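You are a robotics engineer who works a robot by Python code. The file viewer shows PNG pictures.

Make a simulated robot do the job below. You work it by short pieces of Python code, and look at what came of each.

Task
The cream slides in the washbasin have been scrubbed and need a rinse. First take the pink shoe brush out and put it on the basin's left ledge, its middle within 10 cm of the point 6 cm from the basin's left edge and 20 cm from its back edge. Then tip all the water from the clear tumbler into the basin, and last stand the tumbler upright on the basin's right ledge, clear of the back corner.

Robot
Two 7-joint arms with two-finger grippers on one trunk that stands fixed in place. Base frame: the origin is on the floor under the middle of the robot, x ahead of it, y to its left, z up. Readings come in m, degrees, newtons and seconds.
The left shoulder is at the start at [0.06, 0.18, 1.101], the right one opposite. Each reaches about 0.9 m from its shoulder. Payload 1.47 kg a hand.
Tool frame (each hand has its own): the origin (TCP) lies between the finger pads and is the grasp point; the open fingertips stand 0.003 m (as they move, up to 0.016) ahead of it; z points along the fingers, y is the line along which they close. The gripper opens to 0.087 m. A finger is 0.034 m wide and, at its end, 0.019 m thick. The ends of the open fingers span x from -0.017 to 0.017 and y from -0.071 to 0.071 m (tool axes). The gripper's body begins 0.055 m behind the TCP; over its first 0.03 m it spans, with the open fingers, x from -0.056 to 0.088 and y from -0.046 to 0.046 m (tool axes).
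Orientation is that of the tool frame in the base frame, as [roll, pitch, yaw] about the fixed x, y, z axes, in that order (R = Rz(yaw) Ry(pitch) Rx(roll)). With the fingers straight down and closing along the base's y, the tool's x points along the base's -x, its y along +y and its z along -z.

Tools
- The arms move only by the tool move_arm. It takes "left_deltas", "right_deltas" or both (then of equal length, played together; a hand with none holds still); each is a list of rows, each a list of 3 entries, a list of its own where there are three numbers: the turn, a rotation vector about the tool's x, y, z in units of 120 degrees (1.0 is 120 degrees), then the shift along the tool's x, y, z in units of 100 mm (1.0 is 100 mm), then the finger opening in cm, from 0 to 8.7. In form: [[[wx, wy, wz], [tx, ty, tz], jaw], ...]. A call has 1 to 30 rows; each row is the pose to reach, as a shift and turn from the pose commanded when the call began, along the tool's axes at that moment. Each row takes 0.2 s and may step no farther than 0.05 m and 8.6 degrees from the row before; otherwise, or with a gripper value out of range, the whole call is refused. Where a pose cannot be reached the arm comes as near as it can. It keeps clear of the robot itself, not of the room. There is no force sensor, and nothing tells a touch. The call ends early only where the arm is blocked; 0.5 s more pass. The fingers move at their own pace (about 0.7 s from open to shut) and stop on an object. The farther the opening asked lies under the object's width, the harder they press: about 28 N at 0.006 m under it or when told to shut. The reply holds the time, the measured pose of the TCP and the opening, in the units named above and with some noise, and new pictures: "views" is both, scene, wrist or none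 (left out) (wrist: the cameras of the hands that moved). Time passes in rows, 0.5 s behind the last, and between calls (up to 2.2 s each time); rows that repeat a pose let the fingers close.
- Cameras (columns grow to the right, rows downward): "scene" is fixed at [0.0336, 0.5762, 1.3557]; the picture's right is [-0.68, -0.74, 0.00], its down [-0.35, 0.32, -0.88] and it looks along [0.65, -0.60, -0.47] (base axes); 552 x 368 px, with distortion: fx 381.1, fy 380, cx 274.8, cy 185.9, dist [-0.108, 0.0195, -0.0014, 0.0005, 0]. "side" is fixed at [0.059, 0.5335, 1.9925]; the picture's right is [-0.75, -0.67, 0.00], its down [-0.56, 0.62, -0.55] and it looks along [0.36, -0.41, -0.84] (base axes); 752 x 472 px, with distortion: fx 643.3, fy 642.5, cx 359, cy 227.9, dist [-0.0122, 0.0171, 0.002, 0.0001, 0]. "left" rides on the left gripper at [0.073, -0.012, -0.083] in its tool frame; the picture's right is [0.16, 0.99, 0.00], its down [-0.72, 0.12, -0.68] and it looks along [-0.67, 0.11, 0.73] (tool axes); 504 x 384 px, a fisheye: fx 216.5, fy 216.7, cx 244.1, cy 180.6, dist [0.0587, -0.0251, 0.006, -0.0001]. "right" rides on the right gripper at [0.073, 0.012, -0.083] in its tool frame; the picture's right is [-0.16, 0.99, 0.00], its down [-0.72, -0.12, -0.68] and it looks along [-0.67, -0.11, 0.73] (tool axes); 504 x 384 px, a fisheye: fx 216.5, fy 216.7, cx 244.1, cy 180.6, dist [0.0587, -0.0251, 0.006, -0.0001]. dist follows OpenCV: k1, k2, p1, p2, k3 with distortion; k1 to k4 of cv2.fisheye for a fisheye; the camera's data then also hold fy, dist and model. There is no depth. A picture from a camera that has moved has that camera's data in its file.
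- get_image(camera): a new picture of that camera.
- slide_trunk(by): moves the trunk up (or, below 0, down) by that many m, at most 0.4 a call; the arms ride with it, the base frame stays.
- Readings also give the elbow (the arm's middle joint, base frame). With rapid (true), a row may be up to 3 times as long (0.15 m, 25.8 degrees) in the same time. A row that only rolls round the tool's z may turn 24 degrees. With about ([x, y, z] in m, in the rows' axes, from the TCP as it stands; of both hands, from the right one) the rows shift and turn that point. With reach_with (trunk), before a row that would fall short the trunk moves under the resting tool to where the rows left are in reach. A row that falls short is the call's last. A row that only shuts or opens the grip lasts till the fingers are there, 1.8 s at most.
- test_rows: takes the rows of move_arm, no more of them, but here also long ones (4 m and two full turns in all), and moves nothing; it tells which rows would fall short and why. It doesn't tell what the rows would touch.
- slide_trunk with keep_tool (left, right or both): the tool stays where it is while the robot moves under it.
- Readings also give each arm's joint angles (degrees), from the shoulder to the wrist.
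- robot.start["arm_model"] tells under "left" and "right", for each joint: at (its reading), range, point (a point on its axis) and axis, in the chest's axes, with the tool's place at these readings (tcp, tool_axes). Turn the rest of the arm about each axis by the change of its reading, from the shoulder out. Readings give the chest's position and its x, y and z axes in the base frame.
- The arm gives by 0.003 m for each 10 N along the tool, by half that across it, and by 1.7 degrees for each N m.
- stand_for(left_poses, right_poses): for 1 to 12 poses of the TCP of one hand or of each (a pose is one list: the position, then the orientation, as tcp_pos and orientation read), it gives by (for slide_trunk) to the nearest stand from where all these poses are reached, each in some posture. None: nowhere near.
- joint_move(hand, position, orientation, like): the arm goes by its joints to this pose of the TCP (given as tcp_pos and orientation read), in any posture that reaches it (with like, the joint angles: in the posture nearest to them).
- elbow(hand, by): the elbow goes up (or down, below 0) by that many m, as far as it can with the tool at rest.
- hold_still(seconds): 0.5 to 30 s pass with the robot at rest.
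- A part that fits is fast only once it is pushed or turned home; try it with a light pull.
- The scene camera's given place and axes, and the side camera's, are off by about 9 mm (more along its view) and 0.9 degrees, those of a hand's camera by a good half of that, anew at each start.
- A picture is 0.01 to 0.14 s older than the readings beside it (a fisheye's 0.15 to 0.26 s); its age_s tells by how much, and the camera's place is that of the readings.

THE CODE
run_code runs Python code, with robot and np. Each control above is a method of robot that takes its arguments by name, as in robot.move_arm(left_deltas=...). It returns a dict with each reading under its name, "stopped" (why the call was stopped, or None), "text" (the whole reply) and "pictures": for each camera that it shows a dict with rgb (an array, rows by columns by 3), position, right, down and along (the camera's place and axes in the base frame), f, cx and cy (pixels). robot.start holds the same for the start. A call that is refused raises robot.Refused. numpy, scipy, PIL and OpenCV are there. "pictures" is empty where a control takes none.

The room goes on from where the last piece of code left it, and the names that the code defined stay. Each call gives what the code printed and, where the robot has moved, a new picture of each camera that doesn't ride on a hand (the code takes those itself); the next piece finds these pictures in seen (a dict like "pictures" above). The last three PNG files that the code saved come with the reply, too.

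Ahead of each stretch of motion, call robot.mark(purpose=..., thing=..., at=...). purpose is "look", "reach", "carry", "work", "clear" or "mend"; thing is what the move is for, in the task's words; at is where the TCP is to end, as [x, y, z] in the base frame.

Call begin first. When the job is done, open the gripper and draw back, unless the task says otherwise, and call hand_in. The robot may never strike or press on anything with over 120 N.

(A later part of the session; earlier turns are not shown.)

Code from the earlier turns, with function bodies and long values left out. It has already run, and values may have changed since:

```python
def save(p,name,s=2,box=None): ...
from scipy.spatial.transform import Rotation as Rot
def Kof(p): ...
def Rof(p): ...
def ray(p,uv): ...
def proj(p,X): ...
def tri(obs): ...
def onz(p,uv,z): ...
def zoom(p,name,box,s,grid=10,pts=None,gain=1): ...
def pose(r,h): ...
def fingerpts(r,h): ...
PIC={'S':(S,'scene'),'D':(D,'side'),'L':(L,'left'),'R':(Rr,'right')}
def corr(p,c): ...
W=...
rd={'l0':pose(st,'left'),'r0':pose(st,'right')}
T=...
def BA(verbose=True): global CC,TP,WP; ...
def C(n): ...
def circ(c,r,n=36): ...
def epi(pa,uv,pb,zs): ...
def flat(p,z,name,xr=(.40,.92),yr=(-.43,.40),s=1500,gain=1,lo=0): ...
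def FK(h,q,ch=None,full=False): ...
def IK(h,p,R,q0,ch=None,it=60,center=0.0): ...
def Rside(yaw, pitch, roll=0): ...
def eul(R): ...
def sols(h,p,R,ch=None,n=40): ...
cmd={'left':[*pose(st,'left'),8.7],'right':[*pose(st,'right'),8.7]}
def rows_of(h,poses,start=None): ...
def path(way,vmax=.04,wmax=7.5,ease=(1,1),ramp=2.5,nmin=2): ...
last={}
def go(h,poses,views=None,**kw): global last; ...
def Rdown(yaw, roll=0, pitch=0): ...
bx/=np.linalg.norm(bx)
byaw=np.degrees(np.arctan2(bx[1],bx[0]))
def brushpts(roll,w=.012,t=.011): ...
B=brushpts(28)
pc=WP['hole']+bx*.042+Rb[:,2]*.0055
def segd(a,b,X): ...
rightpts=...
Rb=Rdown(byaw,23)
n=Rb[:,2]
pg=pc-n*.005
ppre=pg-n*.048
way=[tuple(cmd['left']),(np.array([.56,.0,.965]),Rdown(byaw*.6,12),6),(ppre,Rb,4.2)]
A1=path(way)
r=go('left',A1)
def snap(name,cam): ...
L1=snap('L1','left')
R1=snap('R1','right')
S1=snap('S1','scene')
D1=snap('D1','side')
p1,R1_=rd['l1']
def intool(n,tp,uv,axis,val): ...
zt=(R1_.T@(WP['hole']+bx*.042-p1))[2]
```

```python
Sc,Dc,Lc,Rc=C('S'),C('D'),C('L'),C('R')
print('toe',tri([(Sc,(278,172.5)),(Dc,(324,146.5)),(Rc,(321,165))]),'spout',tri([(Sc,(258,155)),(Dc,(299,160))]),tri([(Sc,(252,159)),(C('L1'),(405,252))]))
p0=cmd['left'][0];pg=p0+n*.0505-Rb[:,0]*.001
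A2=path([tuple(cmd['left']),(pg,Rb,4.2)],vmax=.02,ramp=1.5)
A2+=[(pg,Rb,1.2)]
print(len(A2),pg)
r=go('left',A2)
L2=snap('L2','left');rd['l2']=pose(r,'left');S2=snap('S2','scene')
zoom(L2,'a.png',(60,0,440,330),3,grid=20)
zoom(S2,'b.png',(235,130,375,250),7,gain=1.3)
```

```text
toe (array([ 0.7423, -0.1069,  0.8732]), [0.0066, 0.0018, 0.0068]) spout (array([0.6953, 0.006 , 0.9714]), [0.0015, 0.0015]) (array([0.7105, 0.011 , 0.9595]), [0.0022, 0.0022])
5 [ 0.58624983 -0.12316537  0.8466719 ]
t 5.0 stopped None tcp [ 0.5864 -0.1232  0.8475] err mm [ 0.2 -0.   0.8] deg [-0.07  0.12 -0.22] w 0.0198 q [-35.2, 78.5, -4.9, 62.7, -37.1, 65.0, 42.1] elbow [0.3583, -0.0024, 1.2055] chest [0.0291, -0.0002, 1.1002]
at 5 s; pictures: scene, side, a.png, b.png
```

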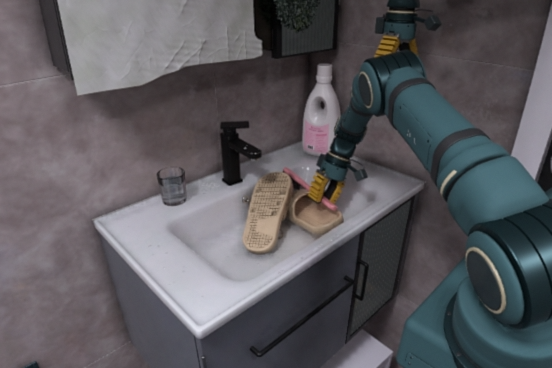

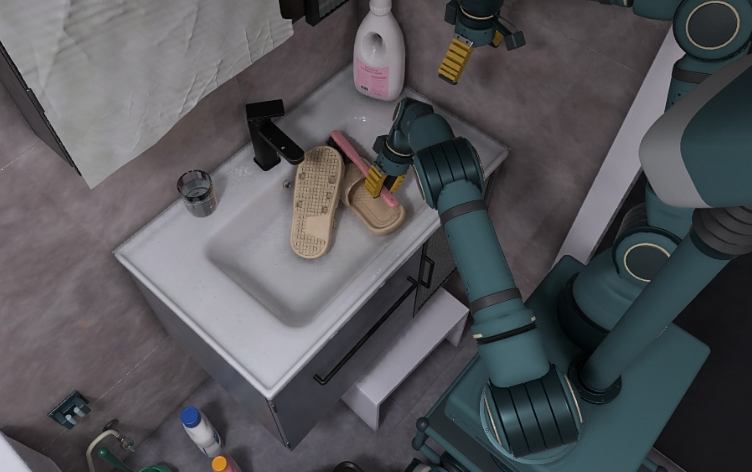

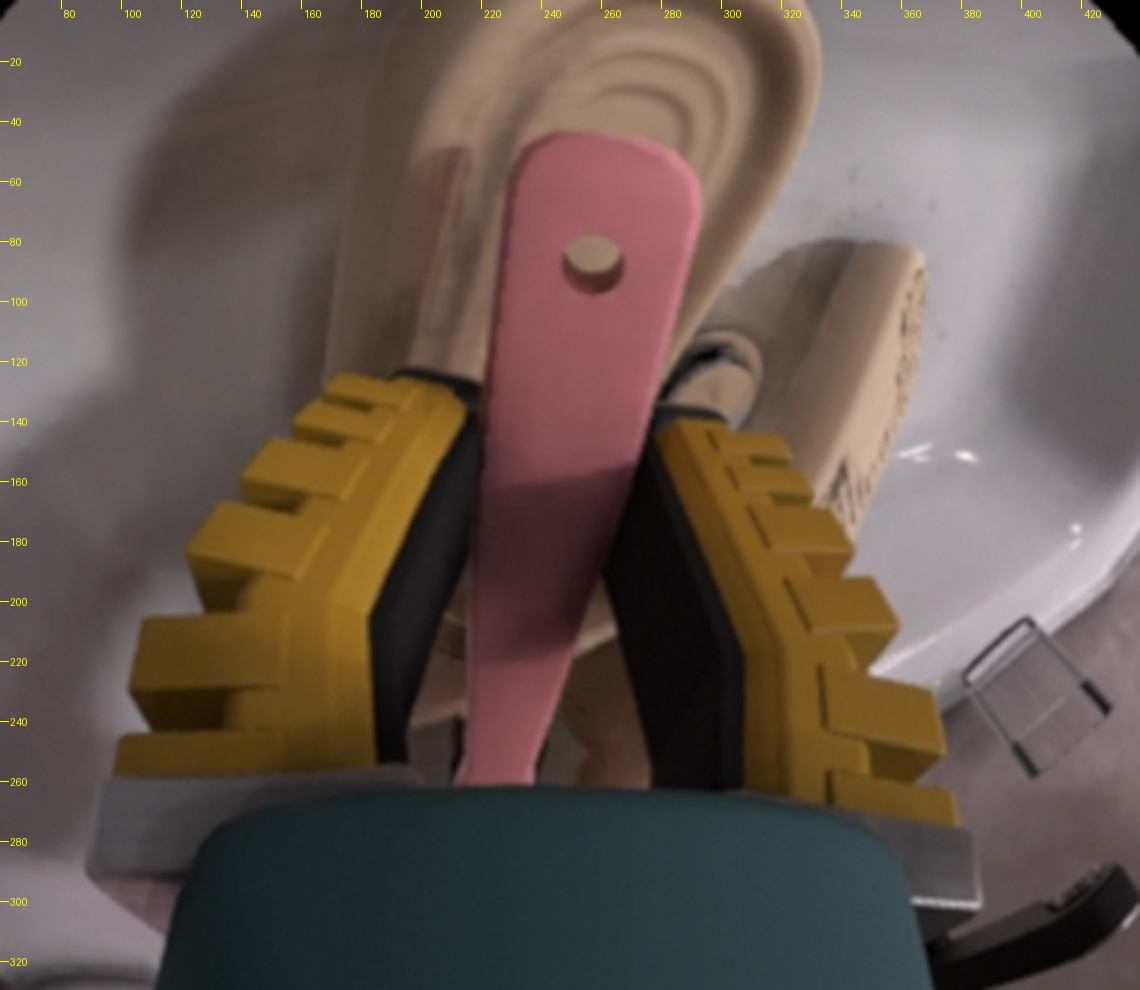

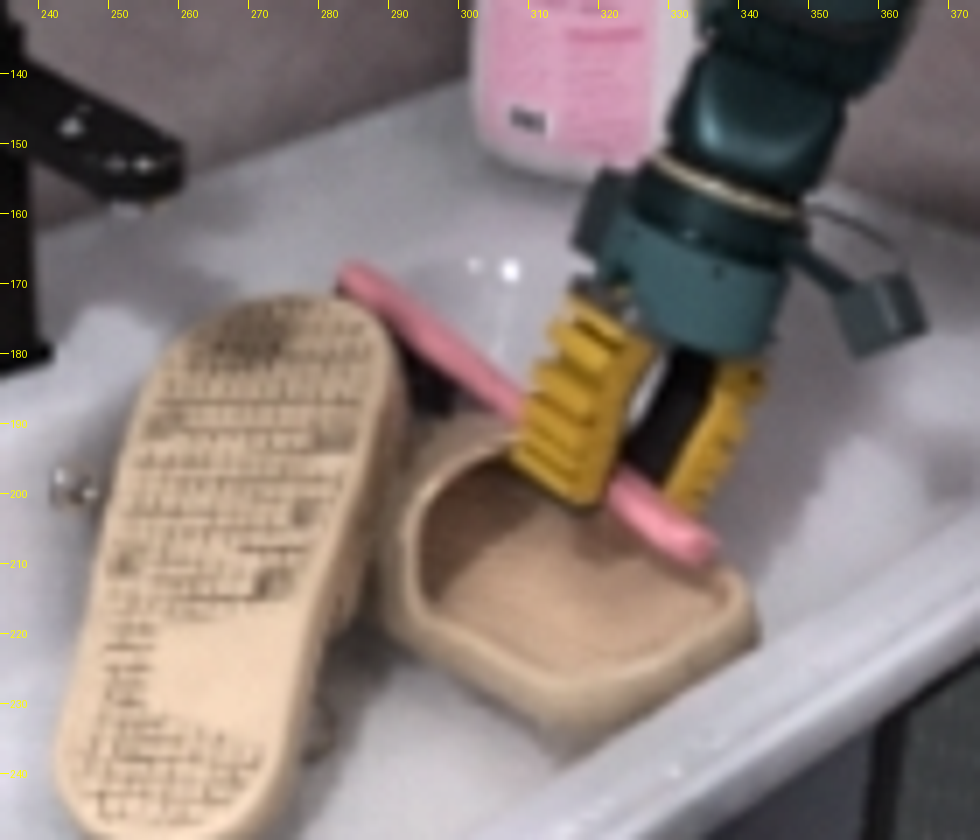

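```python
brush_t=np.array([[x,y,z] for x,z in[(.057,-.002),(.057,.01),(-.06,.008),(-.11,.031),(-.15,.030),(-.19,.029),(-.193,-.006),(-.15,-.005)] for y in(-.013,.013)])
pl=np.array([.615,.308,.880]);Rl=Rdown(0,0,0)
way=[tuple(cmd['left']),
 (np.array([.578,-.137,.885]),Rdown(byaw,22,-6),1.2),
 (np.array([.555,-.10,.905]),Rdown(byaw,14,-9),1.2),
 (np.array([.525,.02,.912]),Rdown(-9,6,-4),1.2),
 (np.array([.56,.20,.915]),Rdown(-3,1,0),1.2),
 (np.array([.612,.303,.905]),Rdown(0,0,0),1.2),
 (np.array([.615,.308,.888]),Rdown(0,0,0),1.2)]
A3=path(way,vmax=.04,ramp=3.5);print(len(A3))
q=last['left_joint angles']
for p,R,j in A3:
    q,e=IK('left',p,R,q);_,_,pts,_=FK('left',q,None,True);b=p+brush_t@R.T
    print(p.round(3),q.round(0),'clr',round(segd(pts[3],pts[5],rightpts),3),round(segd(pts[5],p,rightpts),3),'bristle',b[6:8].mean(0).round(3),b[10:12].mean(0).round(3),'tip',b[12:14].mean(0).round(3),'end',b[2:4].mean(0).round(3))
print(robot.test_rows(left_deltas=rows_of('left',A3))['text'])
```

```text
17
[ 0.586 -0.126  0.851] [-36.  78.  -5.  63. -37.  65.  43.] clr 0.109 0.17 bristle [ 0.696 -0.142  0.824] [ 0.773 -0.163  0.827] tip [ 0.772 -0.177  0.859] end [ 0.532 -0.108  0.841]
[ 0.584 -0.134  0.866] [-37.  76.  -5.  66. -38.  63.  44.] clr 0.096 0.153 bristle [ 0.694 -0.152  0.843] [ 0.771 -0.173  0.849] tip [ 0.769 -0.187  0.882] end [ 0.53  -0.115  0.854]
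[ 0.574 -0.134  0.891] [-39.  70.  -6.  74. -39.  58.  47.] clr 0.081 0.121 bristle [ 0.685 -0.155  0.875] [ 0.761 -0.178  0.886] tip [ 0.757 -0.19   0.918] end [ 0.522 -0.115  0.875]
[ 0.556 -0.102  0.905] [-37.  61.  -5.  88. -41.  47.  49.] clr 0.1 0.11 bristle [ 0.667 -0.127  0.892] [ 0.742 -0.149  0.906] tip [ 0.738 -0.157  0.94 ] end [ 0.504 -0.085  0.886]
[ 0.542 -0.066  0.908] [-34.  55.  -5.  96. -40.  42.  48.] clr 0.129 0.132 bristle [ 0.653 -0.089  0.894] [ 0.729 -0.109  0.907] tip [ 0.726 -0.115  0.941] end [ 0.489 -0.05   0.891]
[ 0.531 -0.028  0.91 ] [-29.  51.  -5. 101. -39.  40.  46.] clr 0.161 0.162 bristle [ 0.642 -0.047  0.892] [ 0.72  -0.064  0.902] tip [ 0.718 -0.069  0.937] end [ 0.477 -0.015  0.895]
[0.525 0.011 0.912] [-25.  47.  -4. 105. -38.  39.  43.] clr 0.195 0.195 bristle [ 0.636 -0.004  0.889] [ 0.715 -0.018  0.897] tip [ 0.714 -0.022  0.932] end [0.47  0.022 0.898]
[0.526 0.051 0.913] [-20.  45.  -4. 107. -37.  38.  39.] clr 0.233 0.233 bristle [0.637 0.038 0.888] [0.716 0.026 0.894] tip [0.717 0.023 0.929] end [0.471 0.06  0.9  ]
[0.532 0.09  0.914] [-14.  43.  -3. 107. -35.  38.  35.] clr 0.272 0.272 bristle [0.642 0.079 0.886] [0.722 0.07  0.891] tip [0.723 0.067 0.926] end [0.476 0.097 0.902]
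[0.54  0.128 0.914] [ -9.  41.  -3. 106. -34.  39.  29.] clr 0.311 0.311 bristle [0.65  0.12  0.885] [0.73  0.112 0.889] tip [0.732 0.11  0.924] end [0.484 0.134 0.903]
[0.55  0.167 0.915] [ -4.  41.  -2. 104. -32.  41.  24.] clr 0.351 0.351 bristle [0.66  0.16  0.884] [0.74  0.154 0.887] tip [0.743 0.153 0.922] end [0.494 0.171 0.905]
[0.561 0.205 0.915] [  1.  40.  -1. 101. -31.  42.  19.] clr 0.39 0.391 bristle [0.671 0.2   0.884] [0.751 0.196 0.886] tip [0.754 0.195 0.921] end [0.505 0.208 0.905]
[0.577 0.241 0.914] [  5.  41.  -1.  97. -30.  44.  14.] clr 0.426 0.43 bristle [0.687 0.238 0.883] [0.767 0.236 0.885] tip [0.77  0.235 0.92 ] end [0.52  0.243 0.904]
[0.596 0.276 0.911] [  9.  43.   0.  91. -28.  46.  10.] clr 0.459 0.468 bristle [0.706 0.275 0.88 ] [0.786 0.274 0.882] tip [0.789 0.274 0.917] end [0.539 0.276 0.901]
[0.61  0.3   0.907] [ 12.  45.   1.  86. -27.  48.   7.] clr 0.479 0.495 bristle [0.72  0.299 0.876] [0.8   0.299 0.877] tip [0.803 0.299 0.912] end [0.553 0.3   0.897]
[0.614 0.307 0.894] [ 13.  47.   0.  84. -27.  48.   6.] clr 0.485 0.506 bristle [0.724 0.307 0.863] [0.804 0.307 0.865] tip [0.807 0.307 0.9  ] end [0.557 0.307 0.884]
[0.615 0.308 0.888] [ 13.  47.   0.  84. -27.  47.   6.] clr 0.486 0.509 bristle [0.725 0.308 0.857] [0.805 0.308 0.859] tip [0.808 0.308 0.894] end [0.558 0.308 0.878]
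every row is in reach
at 5 s; pictures: scene, side
```

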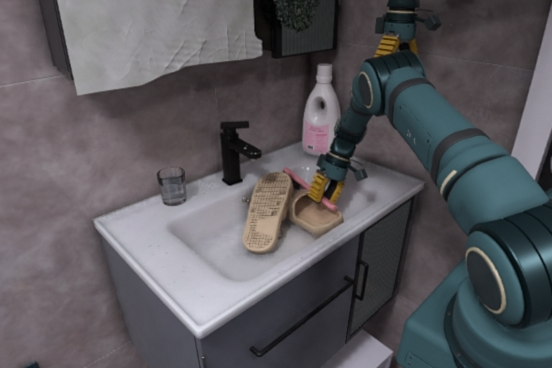

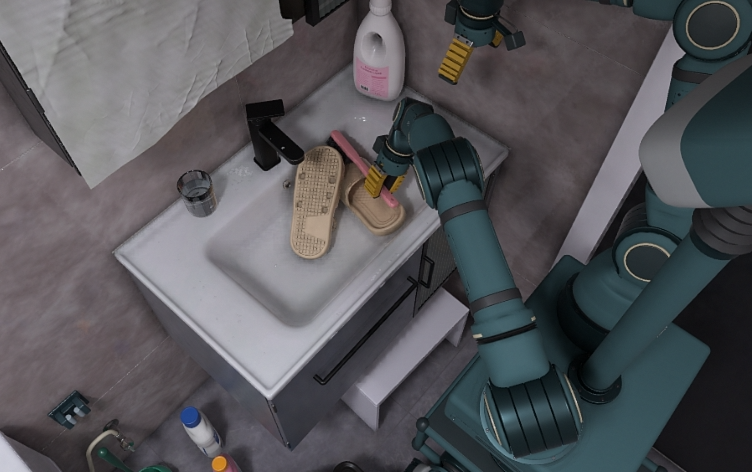

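```python
Rl=Rdown(0,0,-4)
way=[tuple(cmd['left']),
 (np.array([.578,-.137,.885]),Rdown(byaw,22,-6),1.2),
 (np.array([.548,-.10,.905]),Rdown(byaw,14,-9),1.2),
 (np.array([.508,.02,.910]),Rdown(-9,6,-4),1.2),
 (np.array([.555,.20,.912]),Rdown(-3,1,-4),1.2),
 (np.array([.614,.300,.897]),Rl,1.2),
 (np.array([.620,.308,.877]),Rl,1.2)]
A3=path(way,vmax=.04,ramp=3.5);print(len(A3))
robot.mark(purpose='carry',thing='pink shoe brush',at=[.62,.308,.862])
r=go('left',A3)
L3=snap('L3','left');rd['l3']=pose(r,'left');S3=snap('S3','scene');D3=snap('D3','side')
p,R=rd['l3'];b=p+brush_t@R.T
zoom(L3,'a.png',(60,0,440,330),3,grid=20)
zoom(S3,'b.png',(90,170,240,310),7,gain=1.1,pts=proj(C('S3'),b))
zoom(D3,'c.png',(110,200,290,380),6,gain=1.1,pts=proj(C('D3'),b))
```

```text
18
t 9.1 stopped None tcp [0.6208 0.309  0.8761] err mm [ 0.8  1.  -0.9] deg [0. 0. 0.] w 0.0179 q [14.5, 47.5, 1.4, 86.1, -30.2, 41.4, 7.6] elbow [0.3457, 0.3216, 1.281] chest [0.0291, -0.0001, 1.1001]
at 9 s; pictures: scene, side, a.png, b.png, c.png
```

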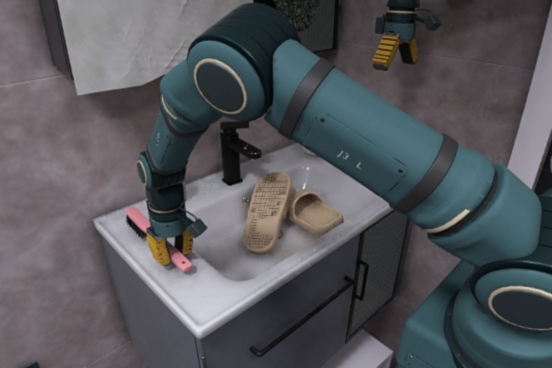

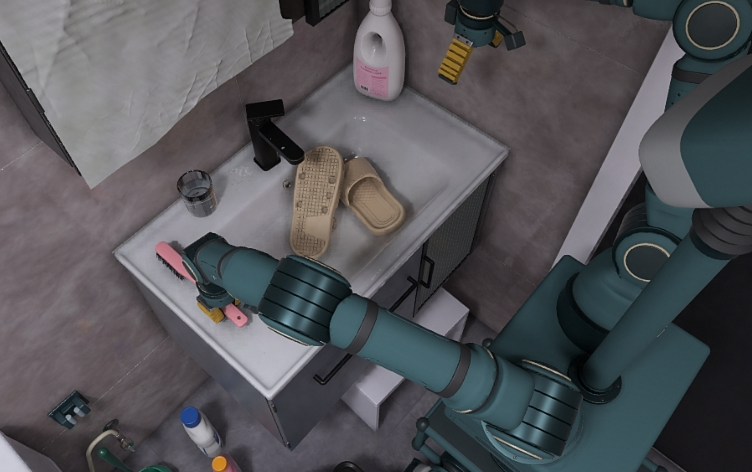

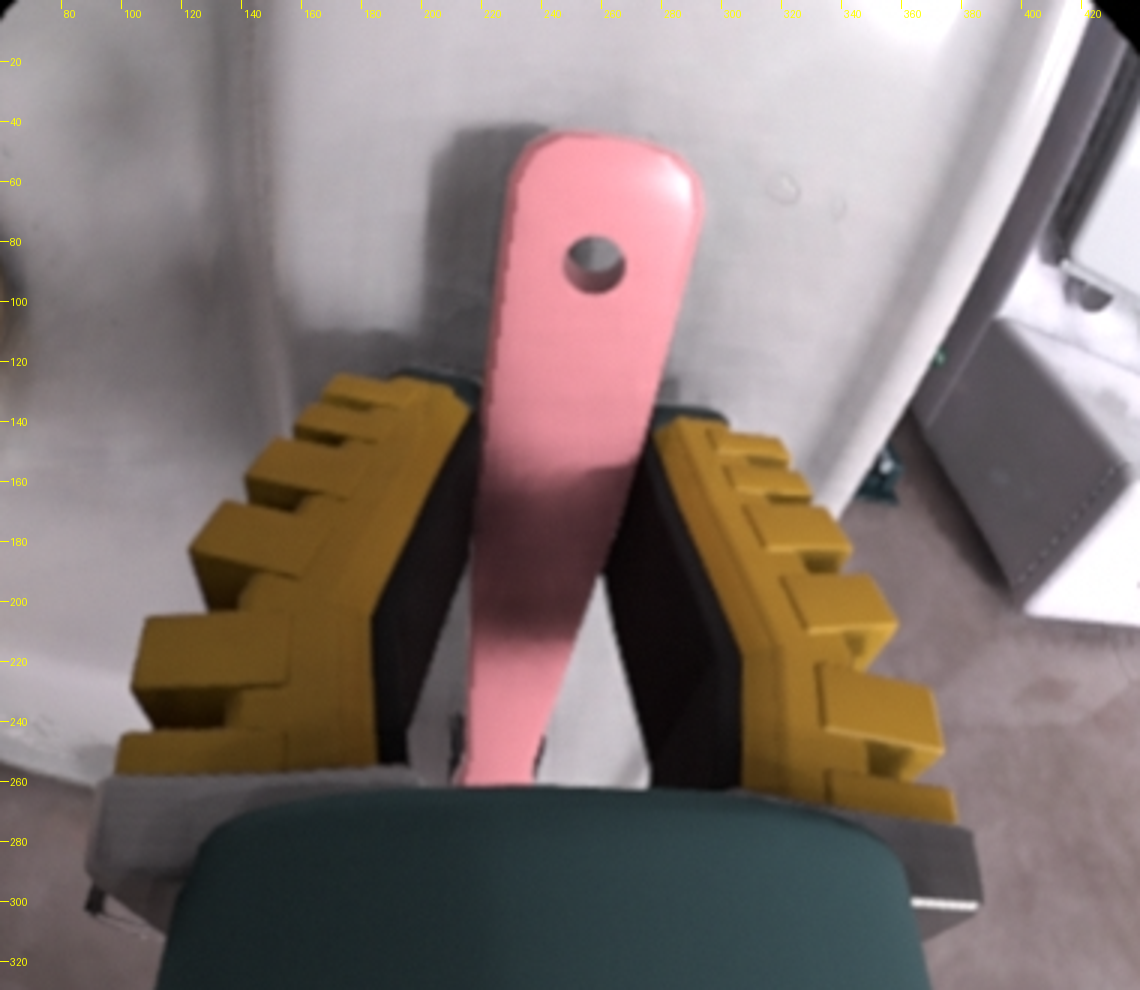

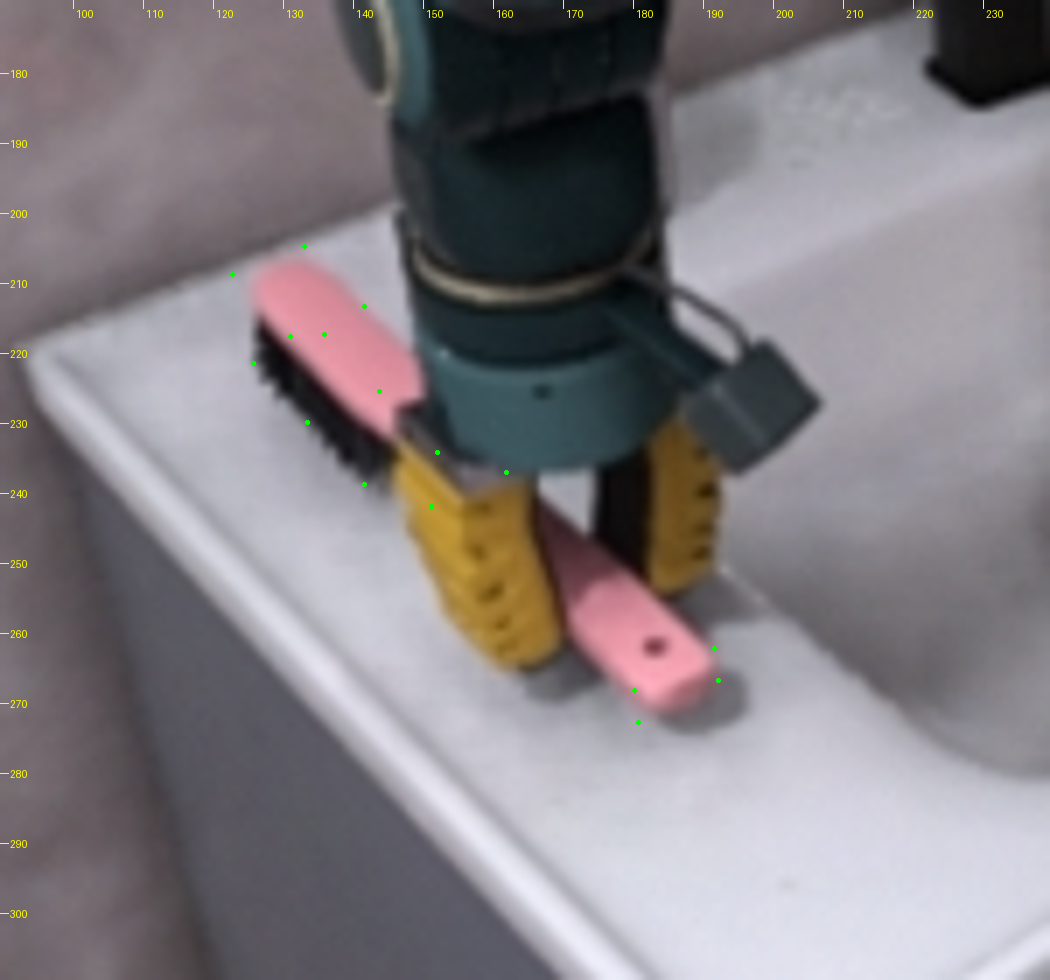

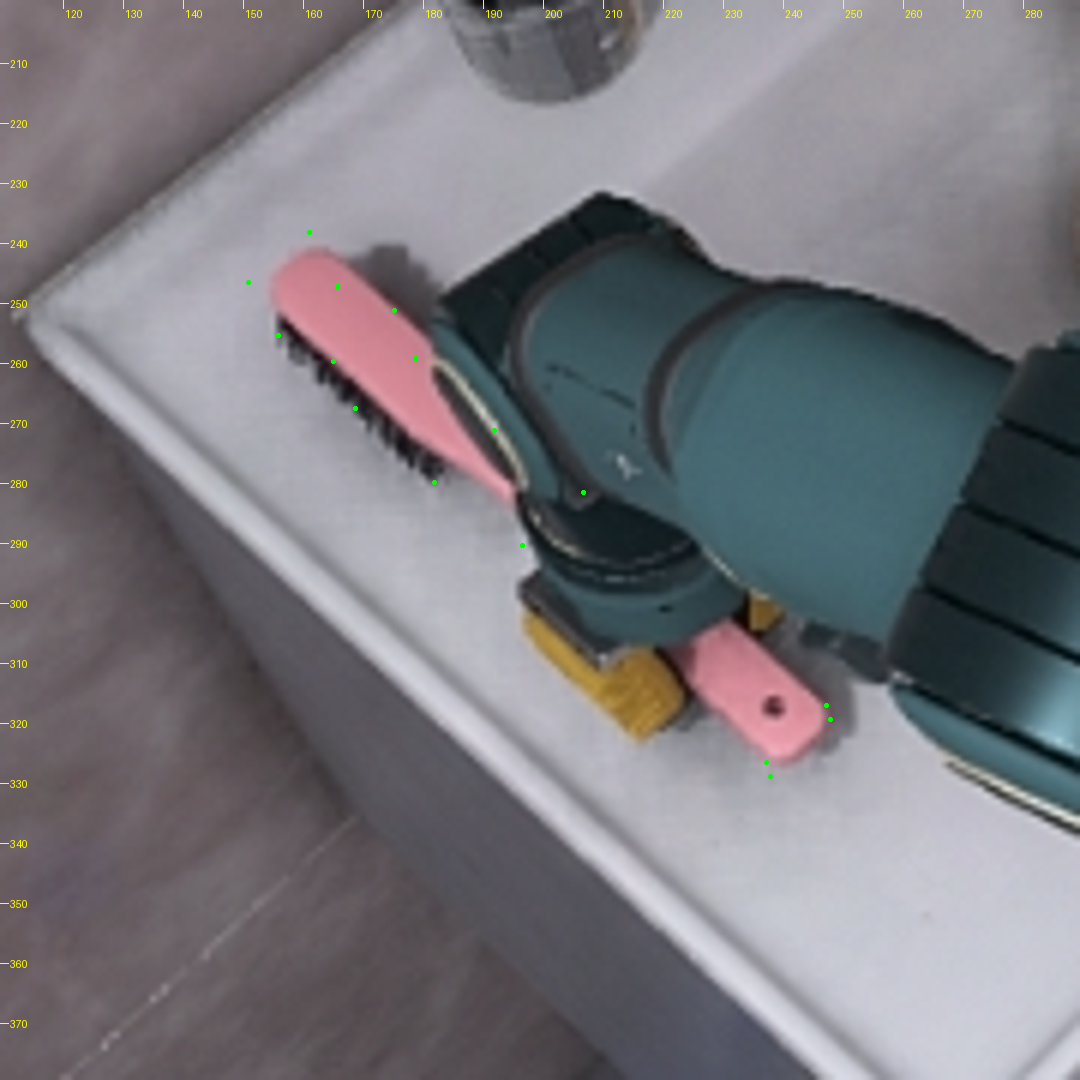

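```python
T['scr']+=[('S3','l3',1,(167,225.4)),('D3','l3',1,(220.3,300.8))]
BA(False)
Sc,Dc,Lc,Rc=C('S'),C('D'),C('L'),C('R')
for nme,uvs in [('S',[(202,296),(181,271),(149.5,245),(158,245.3),(128,226)]),('D',[(264,352),(219,339.5),(158.3,241.5),(178,259)]),('L',[(338,58),(334,99),(315,103),(312,98)]),('L3',[(321,63),(339,68)])]:
    for uv in uvs: print(nme,uv,onz(C(nme),uv,.843))
print(tri([(Sc,(202,296)),(Dc,(264,352))]))
print('hole',tri([(C('S3'),(183,261.8)),(C('D3'),(238.3,317.2)),(C('L3'),(257.8,88))]))
print('bristle front',tri([(C('S3'),(126.5,220.5)),(C('D3'),(156.5,256))]),'rear',tri([(C('S3'),(141.5,237.8)),(C('D3'),(181.5,279))]))
flat(Sc,.843,'a.png',xr=(.42,.92),yr=(.1,.4),s=2000,gain=4,lo=140)
flat(Dc,.843,'b.png',xr=(.42,.92),yr=(.1,.4),s=2000,gain=4,lo=140)
flat(Lc,.843,'c.png',xr=(.42,.92),yr=(.1,.4),s=2000,gain=4,lo=180)
```

```text
S (202, 296) [0.5015 0.3187 0.843 ]
S (181, 271) [0.589  0.3099 0.843 ]
S (149.5, 245) [0.7124 0.3156 0.843 ]
S (158, 245.3) [0.6984 0.3021 0.843 ]
S (128, 226) [0.8173 0.3184 0.843 ]
D (264, 352) [0.5011 0.3186 0.843 ]
D (219, 339.5) [0.5847 0.3581 0.843 ]
D (158.3, 241.5) [0.8477 0.2941 0.843 ]
D (178, 259) [0.783  0.2942 0.843 ]
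L (338, 58) [0.4987 0.3197 0.843 ]
L (334, 99) [0.5699 0.3384 0.843 ]
L (315, 103) [0.5856 0.3065 0.843 ]
L (312, 98) [0.5778 0.2981 0.843 ]
L3 (321, 63) [0.5685 0.3383 0.843 ]
L3 (339, 68) [0.5683 0.3484 0.843 ]
(array([0.5011, 0.3188, 0.8434]), [0.0002, 0.0002])
hole (array([0.5776, 0.3073, 0.8721]), [0.0007, 0.0003, 0.0009])
bristle front (array([0.8073, 0.3229, 0.8656]), [0.0006, 0.0006]) rear (array([0.7346, 0.322 , 0.8541]), [0.0001, 0.0001])
at 9 s; pictures: a.png, b.png, c.png
```

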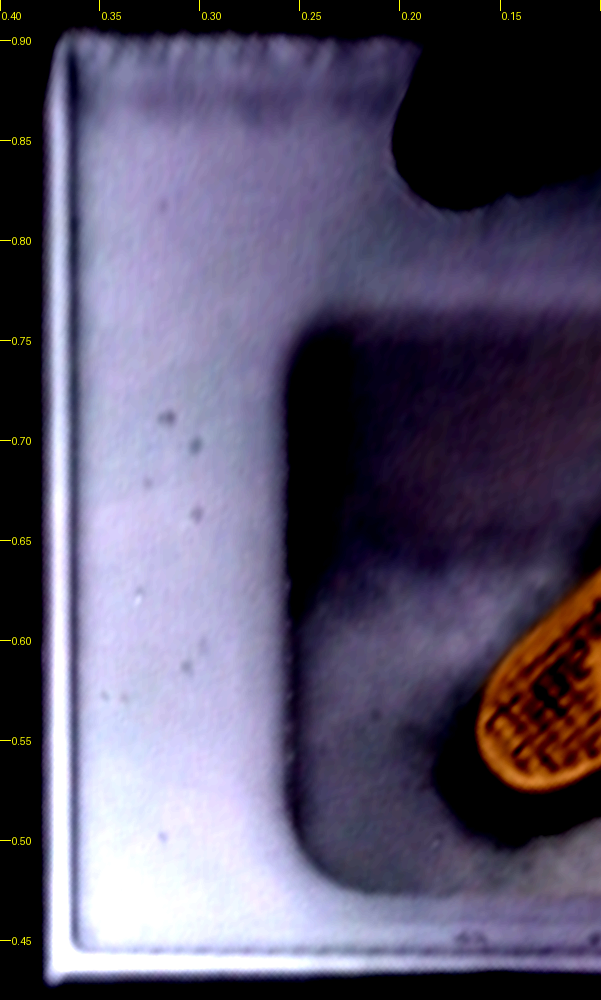

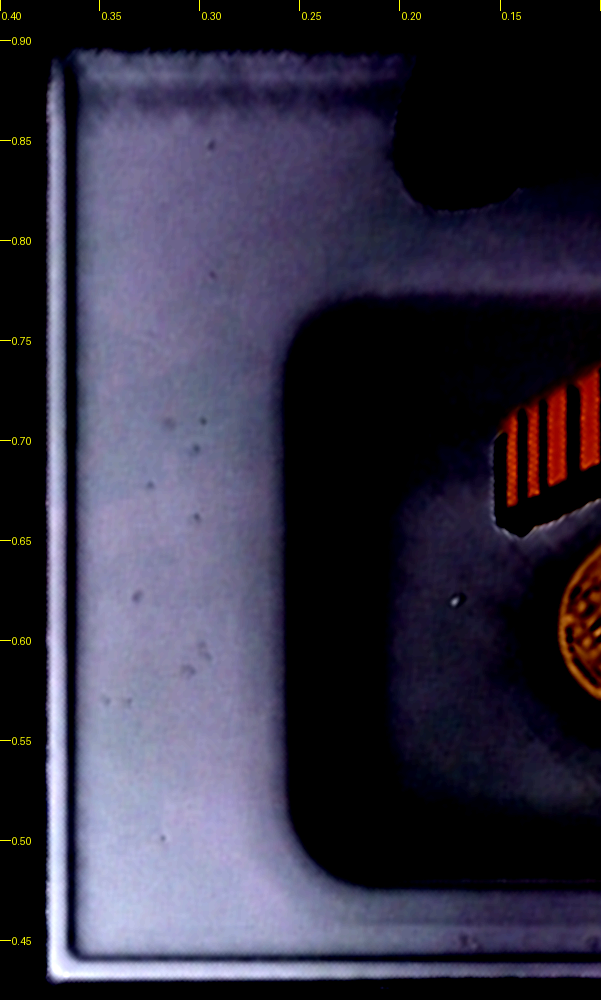

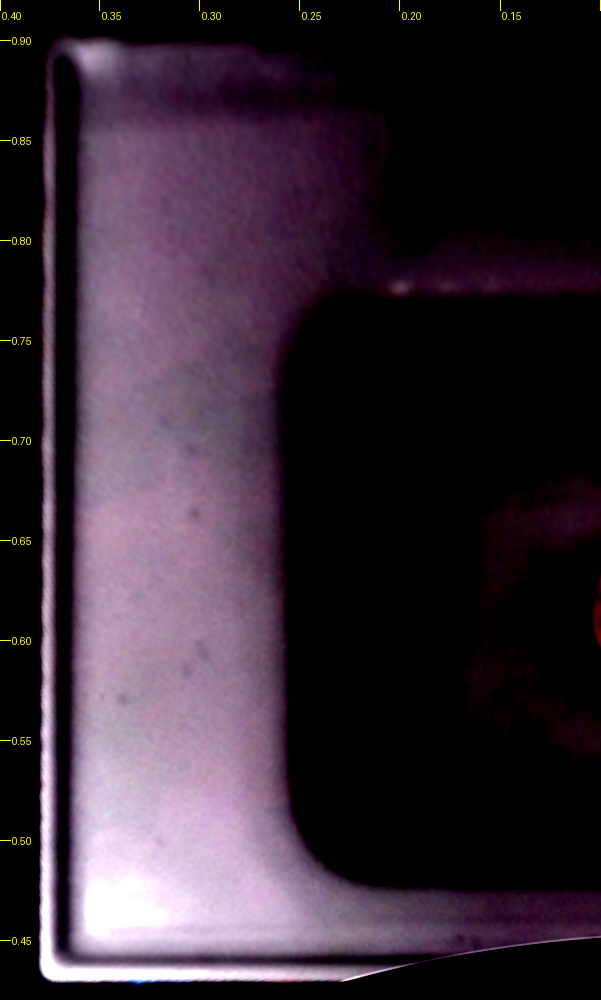

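```python
for nme,tp,uvs in [('L','l0',[(118,139),(142,190),(170,247)]),('L1','l1',[(193,134),(182,159),(173,203),(181,250),(298,148),(311,180),(318,217),(313,260)]),('L3','l3',[(217,135),(198,167),(184,205),(186,254),(277,143),(294,180),(307,218),(307,260)])]:
    print(nme,[tuple(intool(nme,tp,uv,0,.0165)[1:]) for uv in uvs])
g=np.array([WP['rim'][0],WP['rim'][1],.8435]);print(g,WP['rim'])
grip_pts=np.array([(x,y,z) for x in(-.017,.017) for y,z in[(-.072,-.018),(-.056,.003),(.056,.003),(.072,-.018)]]+[(-.056,y,z) for y in(-.02,.02) for z in(-.078,-.125)]+[(x,y,z) for y in(-.03,.01) for x,z in[(.085,-.062),(.108,-.088),(.085,-.112)]])
Rg=Rside(0,8);pgl=np.array([g[0]-.003,g[1],.893]);ppre=pgl-np.array([.095,0,-.015])
Rup=Rdown(0,0,-12);pup=np.array([.625,.285,.955])
qa,e=IK('left',pup,Rup,last['left_joint angles']);print(qa.round(0),e)
for seed in ([10,66,10,90,-6,-55,150],[16,68,20,90,-8,-55,143]):
  qb,e=IK('left',ppre,Rg,seed);print(qb.round(0),e)
  for t in np.linspace(0,1,11):
    p,R,pts,_=FK('left',qa+(qb-qa)*t,None,True);G=p+grip_pts@R.T
    print(p.round(3),'min z %.3f max x %.3f'%(G[:,2].min(),G[:,0].max()),'elbow',pts[3].round(2),'wrist',pts[5].round(2))
```

```text
L [(np.float64(-0.0557), np.float64(-0.0068)), (np.float64(-0.0346), np.float64(-0.0333)), (np.float64(-0.0211), np.float64(-0.0518))]
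L1 [(np.float64(-0.0265), np.float64(0.0062)), (np.float64(-0.0273), np.float64(-0.013)), (np.float64(-0.0255), np.float64(-0.0355)), (np.float64(-0.0199), np.float64(-0.0516)), (np.float64(0.0237), np.float64(0.0063)), (np.float64(0.0249), np.float64(-0.0162)), (np.float64(0.0232), np.float64(-0.0353)), (np.float64(0.0178), np.float64(-0.0519))]
L3 [(np.float64(-0.0159), np.float64(0.0083)), (np.float64(-0.0208), np.float64(-0.0161)), (np.float64(-0.0224), np.float64(-0.0352)), (np.float64(-0.0189), np.float64(-0.052)), (np.float64(0.0128), np.float64(0.0084)), (np.float64(0.0168), np.float64(-0.017)), (np.float64(0.0184), np.float64(-0.0356)), (np.float64(0.0153), np.float64(-0.0514))]
[0.84794914 0.17106401 0.8435    ] [0.84794914 0.17106401 0.9239591 ]
[ 10.  38.   2.  93. -31.  38.  11.] 4.537026532759643e-07
[ 15.  63.  13.  95.  -6. -59. 150.] 6.616250523843584e-08
[0.625 0.285 0.955] min z 0.949 max x 0.664 elbow [0.31 0.31 1.33] wrist [0.58 0.28 1.14]
[0.65  0.259 0.939] min z 0.923 max x 0.680 elbow [0.32 0.31 1.32] wrist [0.59 0.27 1.12]
[0.672 0.234 0.928] min z 0.900 max x 0.710 elbow [0.33 0.31 1.31] wrist [0.59 0.26 1.1 ]
[0.692 0.212 0.92 ] min z 0.883 max x 0.736 elbow [0.34 0.31 1.3 ] wrist [0.59 0.25 1.08]
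[0.71  0.194 0.914] min z 0.873 max x 0.755 elbow [0.35 0.31 1.28] wrist [0.59 0.24 1.05]
[0.725 0.18  0.911] min z 0.864 max x 0.767 elbow [0.36 0.31 1.27] wrist [0.59 0.23 1.03]
[0.737 0.17  0.91 ] min z 0.859 max x 0.773 elbow [0.36 0.31 1.26] wrist [0.58 0.22 1.01]
[0.746 0.165 0.909] min z 0.859 max x 0.777 elbow [0.37 0.31 1.24] wrist [0.58 0.21 0.99]
[0.751 0.163 0.909] min z 0.866 max x 0.775 elbow [0.38 0.31 1.23] wrist [0.57 0.19 0.97]
[0.753 0.166 0.909] min z 0.869 max x 0.768 elbow [0.38 0.3  1.21] wrist [0.57 0.18 0.95]
[0.75  0.171 0.908] min z 0.863 max x 0.755 elbow [0.39 0.3  1.2 ] wrist [0.56 0.17 0.93]
[ 21.  65.  21.  95.  -7. -59. 143.] 8.431384677345797e-08
[0.625 0.285 0.955] min z 0.949 max x 0.664 elbow [0.31 0.31 1.33] wrist [0.58 0.28 1.14]
[0.649 0.257 0.938] min z 0.921 max x 0.680 elbow [0.32 0.31 1.32] wrist [0.59 0.27 1.12]
[0.671 0.231 0.926] min z 0.898 max x 0.709 elbow [0.33 0.31 1.31] wrist [0.59 0.26 1.1 ]
[0.691 0.207 0.917] min z 0.880 max x 0.734 elbow [0.34 0.32 1.29] wrist [0.59 0.25 1.07]
[0.709 0.188 0.912] min z 0.870 max x 0.753 elbow [0.35 0.32 1.28] wrist [0.59 0.24 1.05]
[0.724 0.173 0.909] min z 0.862 max x 0.766 elbow [0.36 0.32 1.26] wrist [0.58 0.23 1.03]
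[0.736 0.163 0.908] min z 0.856 max x 0.773 elbow [0.36 0.32 1.25] wrist [0.58 0.22 1.01]
[0.745 0.158 0.908] min z 0.857 max x 0.776 elbow [0.37 0.32 1.23] wrist [0.58 0.21 0.99]
[0.751 0.158 0.909] min z 0.865 max x 0.775 elbow [0.38 0.32 1.21] wrist [0.57 0.19 0.97]
[0.752 0.163 0.909] min z 0.868 max x 0.768 elbow [0.38 0.33 1.2 ] wrist [0.57 0.18 0.95]
[0.75  0.171 0.908] min z 0.863 max x 0.755 elbow [0.38 0.33 1.18] wrist [0.56 0.17 0.93]
at 9 s; pictures: none, as the robot has not moved
```

```python
def boxd(G,lo,hi): return np.linalg.norm(np.maximum(0,np.maximum(np.array(lo)-G,G-np.array(hi))),axis=1).min()
spout=([.685,-.035,.945],[.86,.03,1.025]);brushbox=([.56,.29,.84],[.82,.327,.885])
PH=10
Rg=Rside(0,PH);pgl=np.array([g[0]+.002,g[1],.8915]);ppre=pgl+np.array([-.105,0.004,.022])
Rup=Rdown(8,0,-12);pup=np.array([.615,.30,.95])
qa,e=IK('left',pup,Rup,last['left_joint angles']);print(qa.round(0),e)
qb,e=IK('left',ppre,Rg,[16,68,20,90,-8,-55,143]);print(qb.round(0),e)
for t in np.linspace(0,1,11):
    p,R,pts,_=FK('left',qa+(qb-qa)*t,None,True);G=p+grip_pts@R.T
    print(p.round(3),'low',G[G[:,2].argmin()].round(3),'spout %.3f brush %.3f'%(boxd(G,*spout),boxd(G,*brushbox)))
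qg,e=IK('left',pgl,Rg,qb);print('grasp',qg.round(0),e)
def pourpose(lip,yaw,beta,tilt,dyaw=0):
    # upright tool at yaw; pour direction beta forward from the right side
    R0=Rside(yaw,PH);a=np.radians(yaw-90+beta);d=np.array([np.cos(a),np.sin(a),0])
    lipt=R0.T@(d*.0355+np.array([0,0,.924-.8915])+Rside(yaw,0)[:,2]*(-.002))
    R=Rot.from_euler('z',dyaw,degrees=True).as_matrix()@Rot.from_rotvec(np.cross([0,0,1],d)*np.radians(tilt)).as_matrix()@R0
    return np.array(lip)-R@lipt,R
for yaw,beta,dy in [(-15,30,0),(-15,45,0),(-15,45,-20),(-15,45,20),(0,45,0),(-30,45,0),(-30,45,-20),(10,45,10)]:
    q=qg.copy();p,R=pourpose([.63,0,.94],yaw,beta,0)
    for t in np.linspace(0,1,6)[1:]: q,e=IK('left',pgl+(p-pgl)*t,Rside(yaw*t,PH),q)
    print(yaw,beta,dy)
    for tl in range(0,121,5):
        p,R=pourpose([.63,0,.94-.04*min(1,tl/90)],yaw,beta,tl,dy*tl/120);q,e=IK('left',p,R,q)
        if tl%30==0: print('   ',tl,q.round(0),R[:,2].round(2))
```

```text
[  9.  37.  -2.  95. -31.  36.  19.] 8.317439599473443e-07
[ 21.  62.  21.  97.  -5. -57. 143.] 1.2662022529854116e-07
[0.615 0.3   0.95 ] low [0.607 0.242 0.944] spout 0.206 brush 0.064
[0.639 0.271 0.934] low [0.606 0.317 0.917] spout 0.174 brush 0.032
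[0.661 0.244 0.922] low [0.622 0.278 0.895] spout 0.150 brush 0.016
[0.681 0.22  0.915] low [0.639 0.238 0.879] spout 0.136 brush 0.014
[0.699 0.199 0.91 ] low [0.657 0.2   0.87 ] spout 0.105 brush 0.048
[0.714 0.183 0.909] low [0.683 0.199 0.862] spout 0.081 brush 0.058
[0.727 0.172 0.909] low [0.67  0.171 0.859] spout 0.074 brush 0.060
[0.737 0.166 0.91 ] low [0.684 0.141 0.861] spout 0.069 brush 0.063
[0.743 0.164 0.912] low [0.699 0.119 0.87 ] spout 0.082 brush 0.065
[0.746 0.168 0.913] low [0.656 0.173 0.876] spout 0.073 brush 0.059
[0.745 0.175 0.914] low [0.658 0.155 0.872] spout 0.074 brush 0.045
grasp [ 16.  76.  20.  67.  -5. -40. 143.] 1.5059805754871636e-05
-15 30 0
    0 [ 12.  62.  20. 118.  -9. -71. 143.] [ 0.95 -0.25 -0.17]
    30 [-11.  53.  -1. 120.  13. -59. 129.] [ 0.91 -0.11 -0.4 ]
    60 [-28.  53. -13. 116.  41. -48.  97.] [ 0.85  0.13 -0.51]
    90 [-42.  60. -23. 107.  71. -47.  58.] [ 0.78  0.39 -0.49]
    120 [-47.  68. -24.  96.  90. -60.  21.] [ 0.72  0.6  -0.34]
-15 45 0
    0 [ 12.  62.  19. 120.  -8. -73. 142.] [ 0.95 -0.25 -0.17]
    30 [-12.  51.  -0. 121.  19. -52. 130.] [ 0.86 -0.1  -0.5 ]
    60 [-35.  51. -18. 113.  63. -33.  87.] [ 0.7   0.18 -0.69]
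    90 [-40.  58. -19.  97. 107. -47.  30.] [ 0.52  0.5  -0.7 ]
    120 [-40.  70. -17.  77. 117. -74.  -0.] [ 0.35  0.78 -0.52]
-15 45 -20
    0 [ 12.  62.  19. 120.  -8. -73. 142.] [ 0.95 -0.25 -0.17]
    30 [-11.  50.  -1. 121.  11. -49. 132.] [ 0.85 -0.17 -0.5 ]
    60 [-36.  51. -23. 114.  43. -26.  98.] [ 0.72  0.05 -0.69]
    90 [-72.  91. -75. 103.  70.  20.  87.] [ 0.63  0.35 -0.7 ]
    120 [-74. 104. -81.  92.  32.  32. 111.] [ 0.6   0.61 -0.52]
-15 45 20
    0 [ 12.  62.  19. 120.  -8. -73. 142.] [ 0.95 -0.25 -0.17]
    30 [-13.  51.   2. 121.  27. -55. 128.] [ 0.87 -0.02 -0.5 ]
    60 [-30.  52.  -9. 110.  76. -44.  81.] [ 0.66  0.3  -0.69]
    90 [-31.  61.  -5.  89. 110. -66.  35.] [ 0.37  0.62 -0.7 ]
    120 [-31.  77.  -5.  59. 120. -96.   3.] [ 0.07  0.85 -0.52]
0 45 0
    0 [  5.  66.  20. 119.  10. -86. 142.] [ 0.98  0.   -0.17]
    30 [-12.  54.   8. 119.  40. -63. 123.] [ 0.86  0.13 -0.5 ]
    60 [-21.  52.   4. 108.  78. -55.  78.] [ 0.63  0.35 -0.69]
    90 [-23.  61.   6.  89. 103. -72.  37.] [ 0.37  0.62 -0.7 ]
    120 [-27.  75.   2.  64. 111. -96.   4.] [ 0.14  0.84 -0.52]
-30 45 0
    0 [ 23.  62.  25. 116. -28. -56. 143.] [ 0.85 -0.49 -0.17]
    30 [ -9.  49.  -4. 119.  -6. -43. 138.] [ 0.81 -0.32 -0.5 ]
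    60 [-39.  52. -30. 114.  26. -22. 113.] [ 0.72 -0.01 -0.69]
    90 [-69.  83. -67. 103.  45.  11. 107.] [ 0.63  0.35 -0.7 ]
    120 [-73. 103. -80.  89.  24.  37. 120.] [ 0.54  0.66 -0.52]
-30 45 -20
    0 [ 23.  62.  25. 116. -28. -56. 143.] [ 0.85 -0.49 -0.17]
    30 [ -5.  49.  -2. 117. -14. -40. 139.] [ 0.78 -0.39 -0.5 ]
    60 [-33.  50. -26. 114.   6. -21. 120.] [ 0.71 -0.14 -0.69]
    90 [-60.  68. -54. 108.  18.  -5. 110.] [ 0.7   0.17 -0.7 ]
    120 [-74.  93. -71. 101.  17.   9. 110.] [ 0.74  0.44 -0.52]
10 45 10
    0 [  1.  68.  22. 116.  21. -94. 142.] [ 0.97  0.17 -0.17]
    30 [-10.  58.  17. 115.  53. -75. 120.] [ 0.81  0.31 -0.5 ]
    60 [-13.  58.  19. 101.  84. -74.  80.] [ 0.52  0.5  -0.69]
    90 [-16.  68.  20.  78. 103. -91.  44.] [ 0.17  0.7  -0.7 ]
    120 [ -34.   86.  -23.   41.  142. -104.   -1.] [-0.16  0.84 -0.52]
at 9 s; pictures: none, as the robot has not moved
```

```python
Rl2=Rdown(0,0,-5.2);pset=np.array([.620,.309,.8633])
A4=path([tuple(cmd['left']),(pset,Rl2,1.2)],vmax=.008,ramp=1.0)
A4+=[(pset,Rl2,3.6)]
print(len(A4))
r=go('left',A4)
L4=snap('L4','left');rd['l4']=pose(r,'left');S4=snap('S4','scene');D4=snap('D4','side')
zoom(L4,'a.png',(60,0,440,330),3,grid=20)
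zoom(S4,'b.png',(90,170,240,310),7,gain=1.1)
```

```text
4
t 10.4 stopped None tcp [0.6208 0.3102 0.8623] err mm [ 0.8  1.2 -1. ] deg [ 0.1  -0.1  -0.09] w 0.0373 q [14.8, 48.4, 0.7, 87.0, -30.9, 38.2, 8.2] elbow [0.3475, 0.3244, 1.2756] chest [0.0292, -0.0002, 1.1001]
at 10 s; pictures: scene, side, a.png, b.png
```

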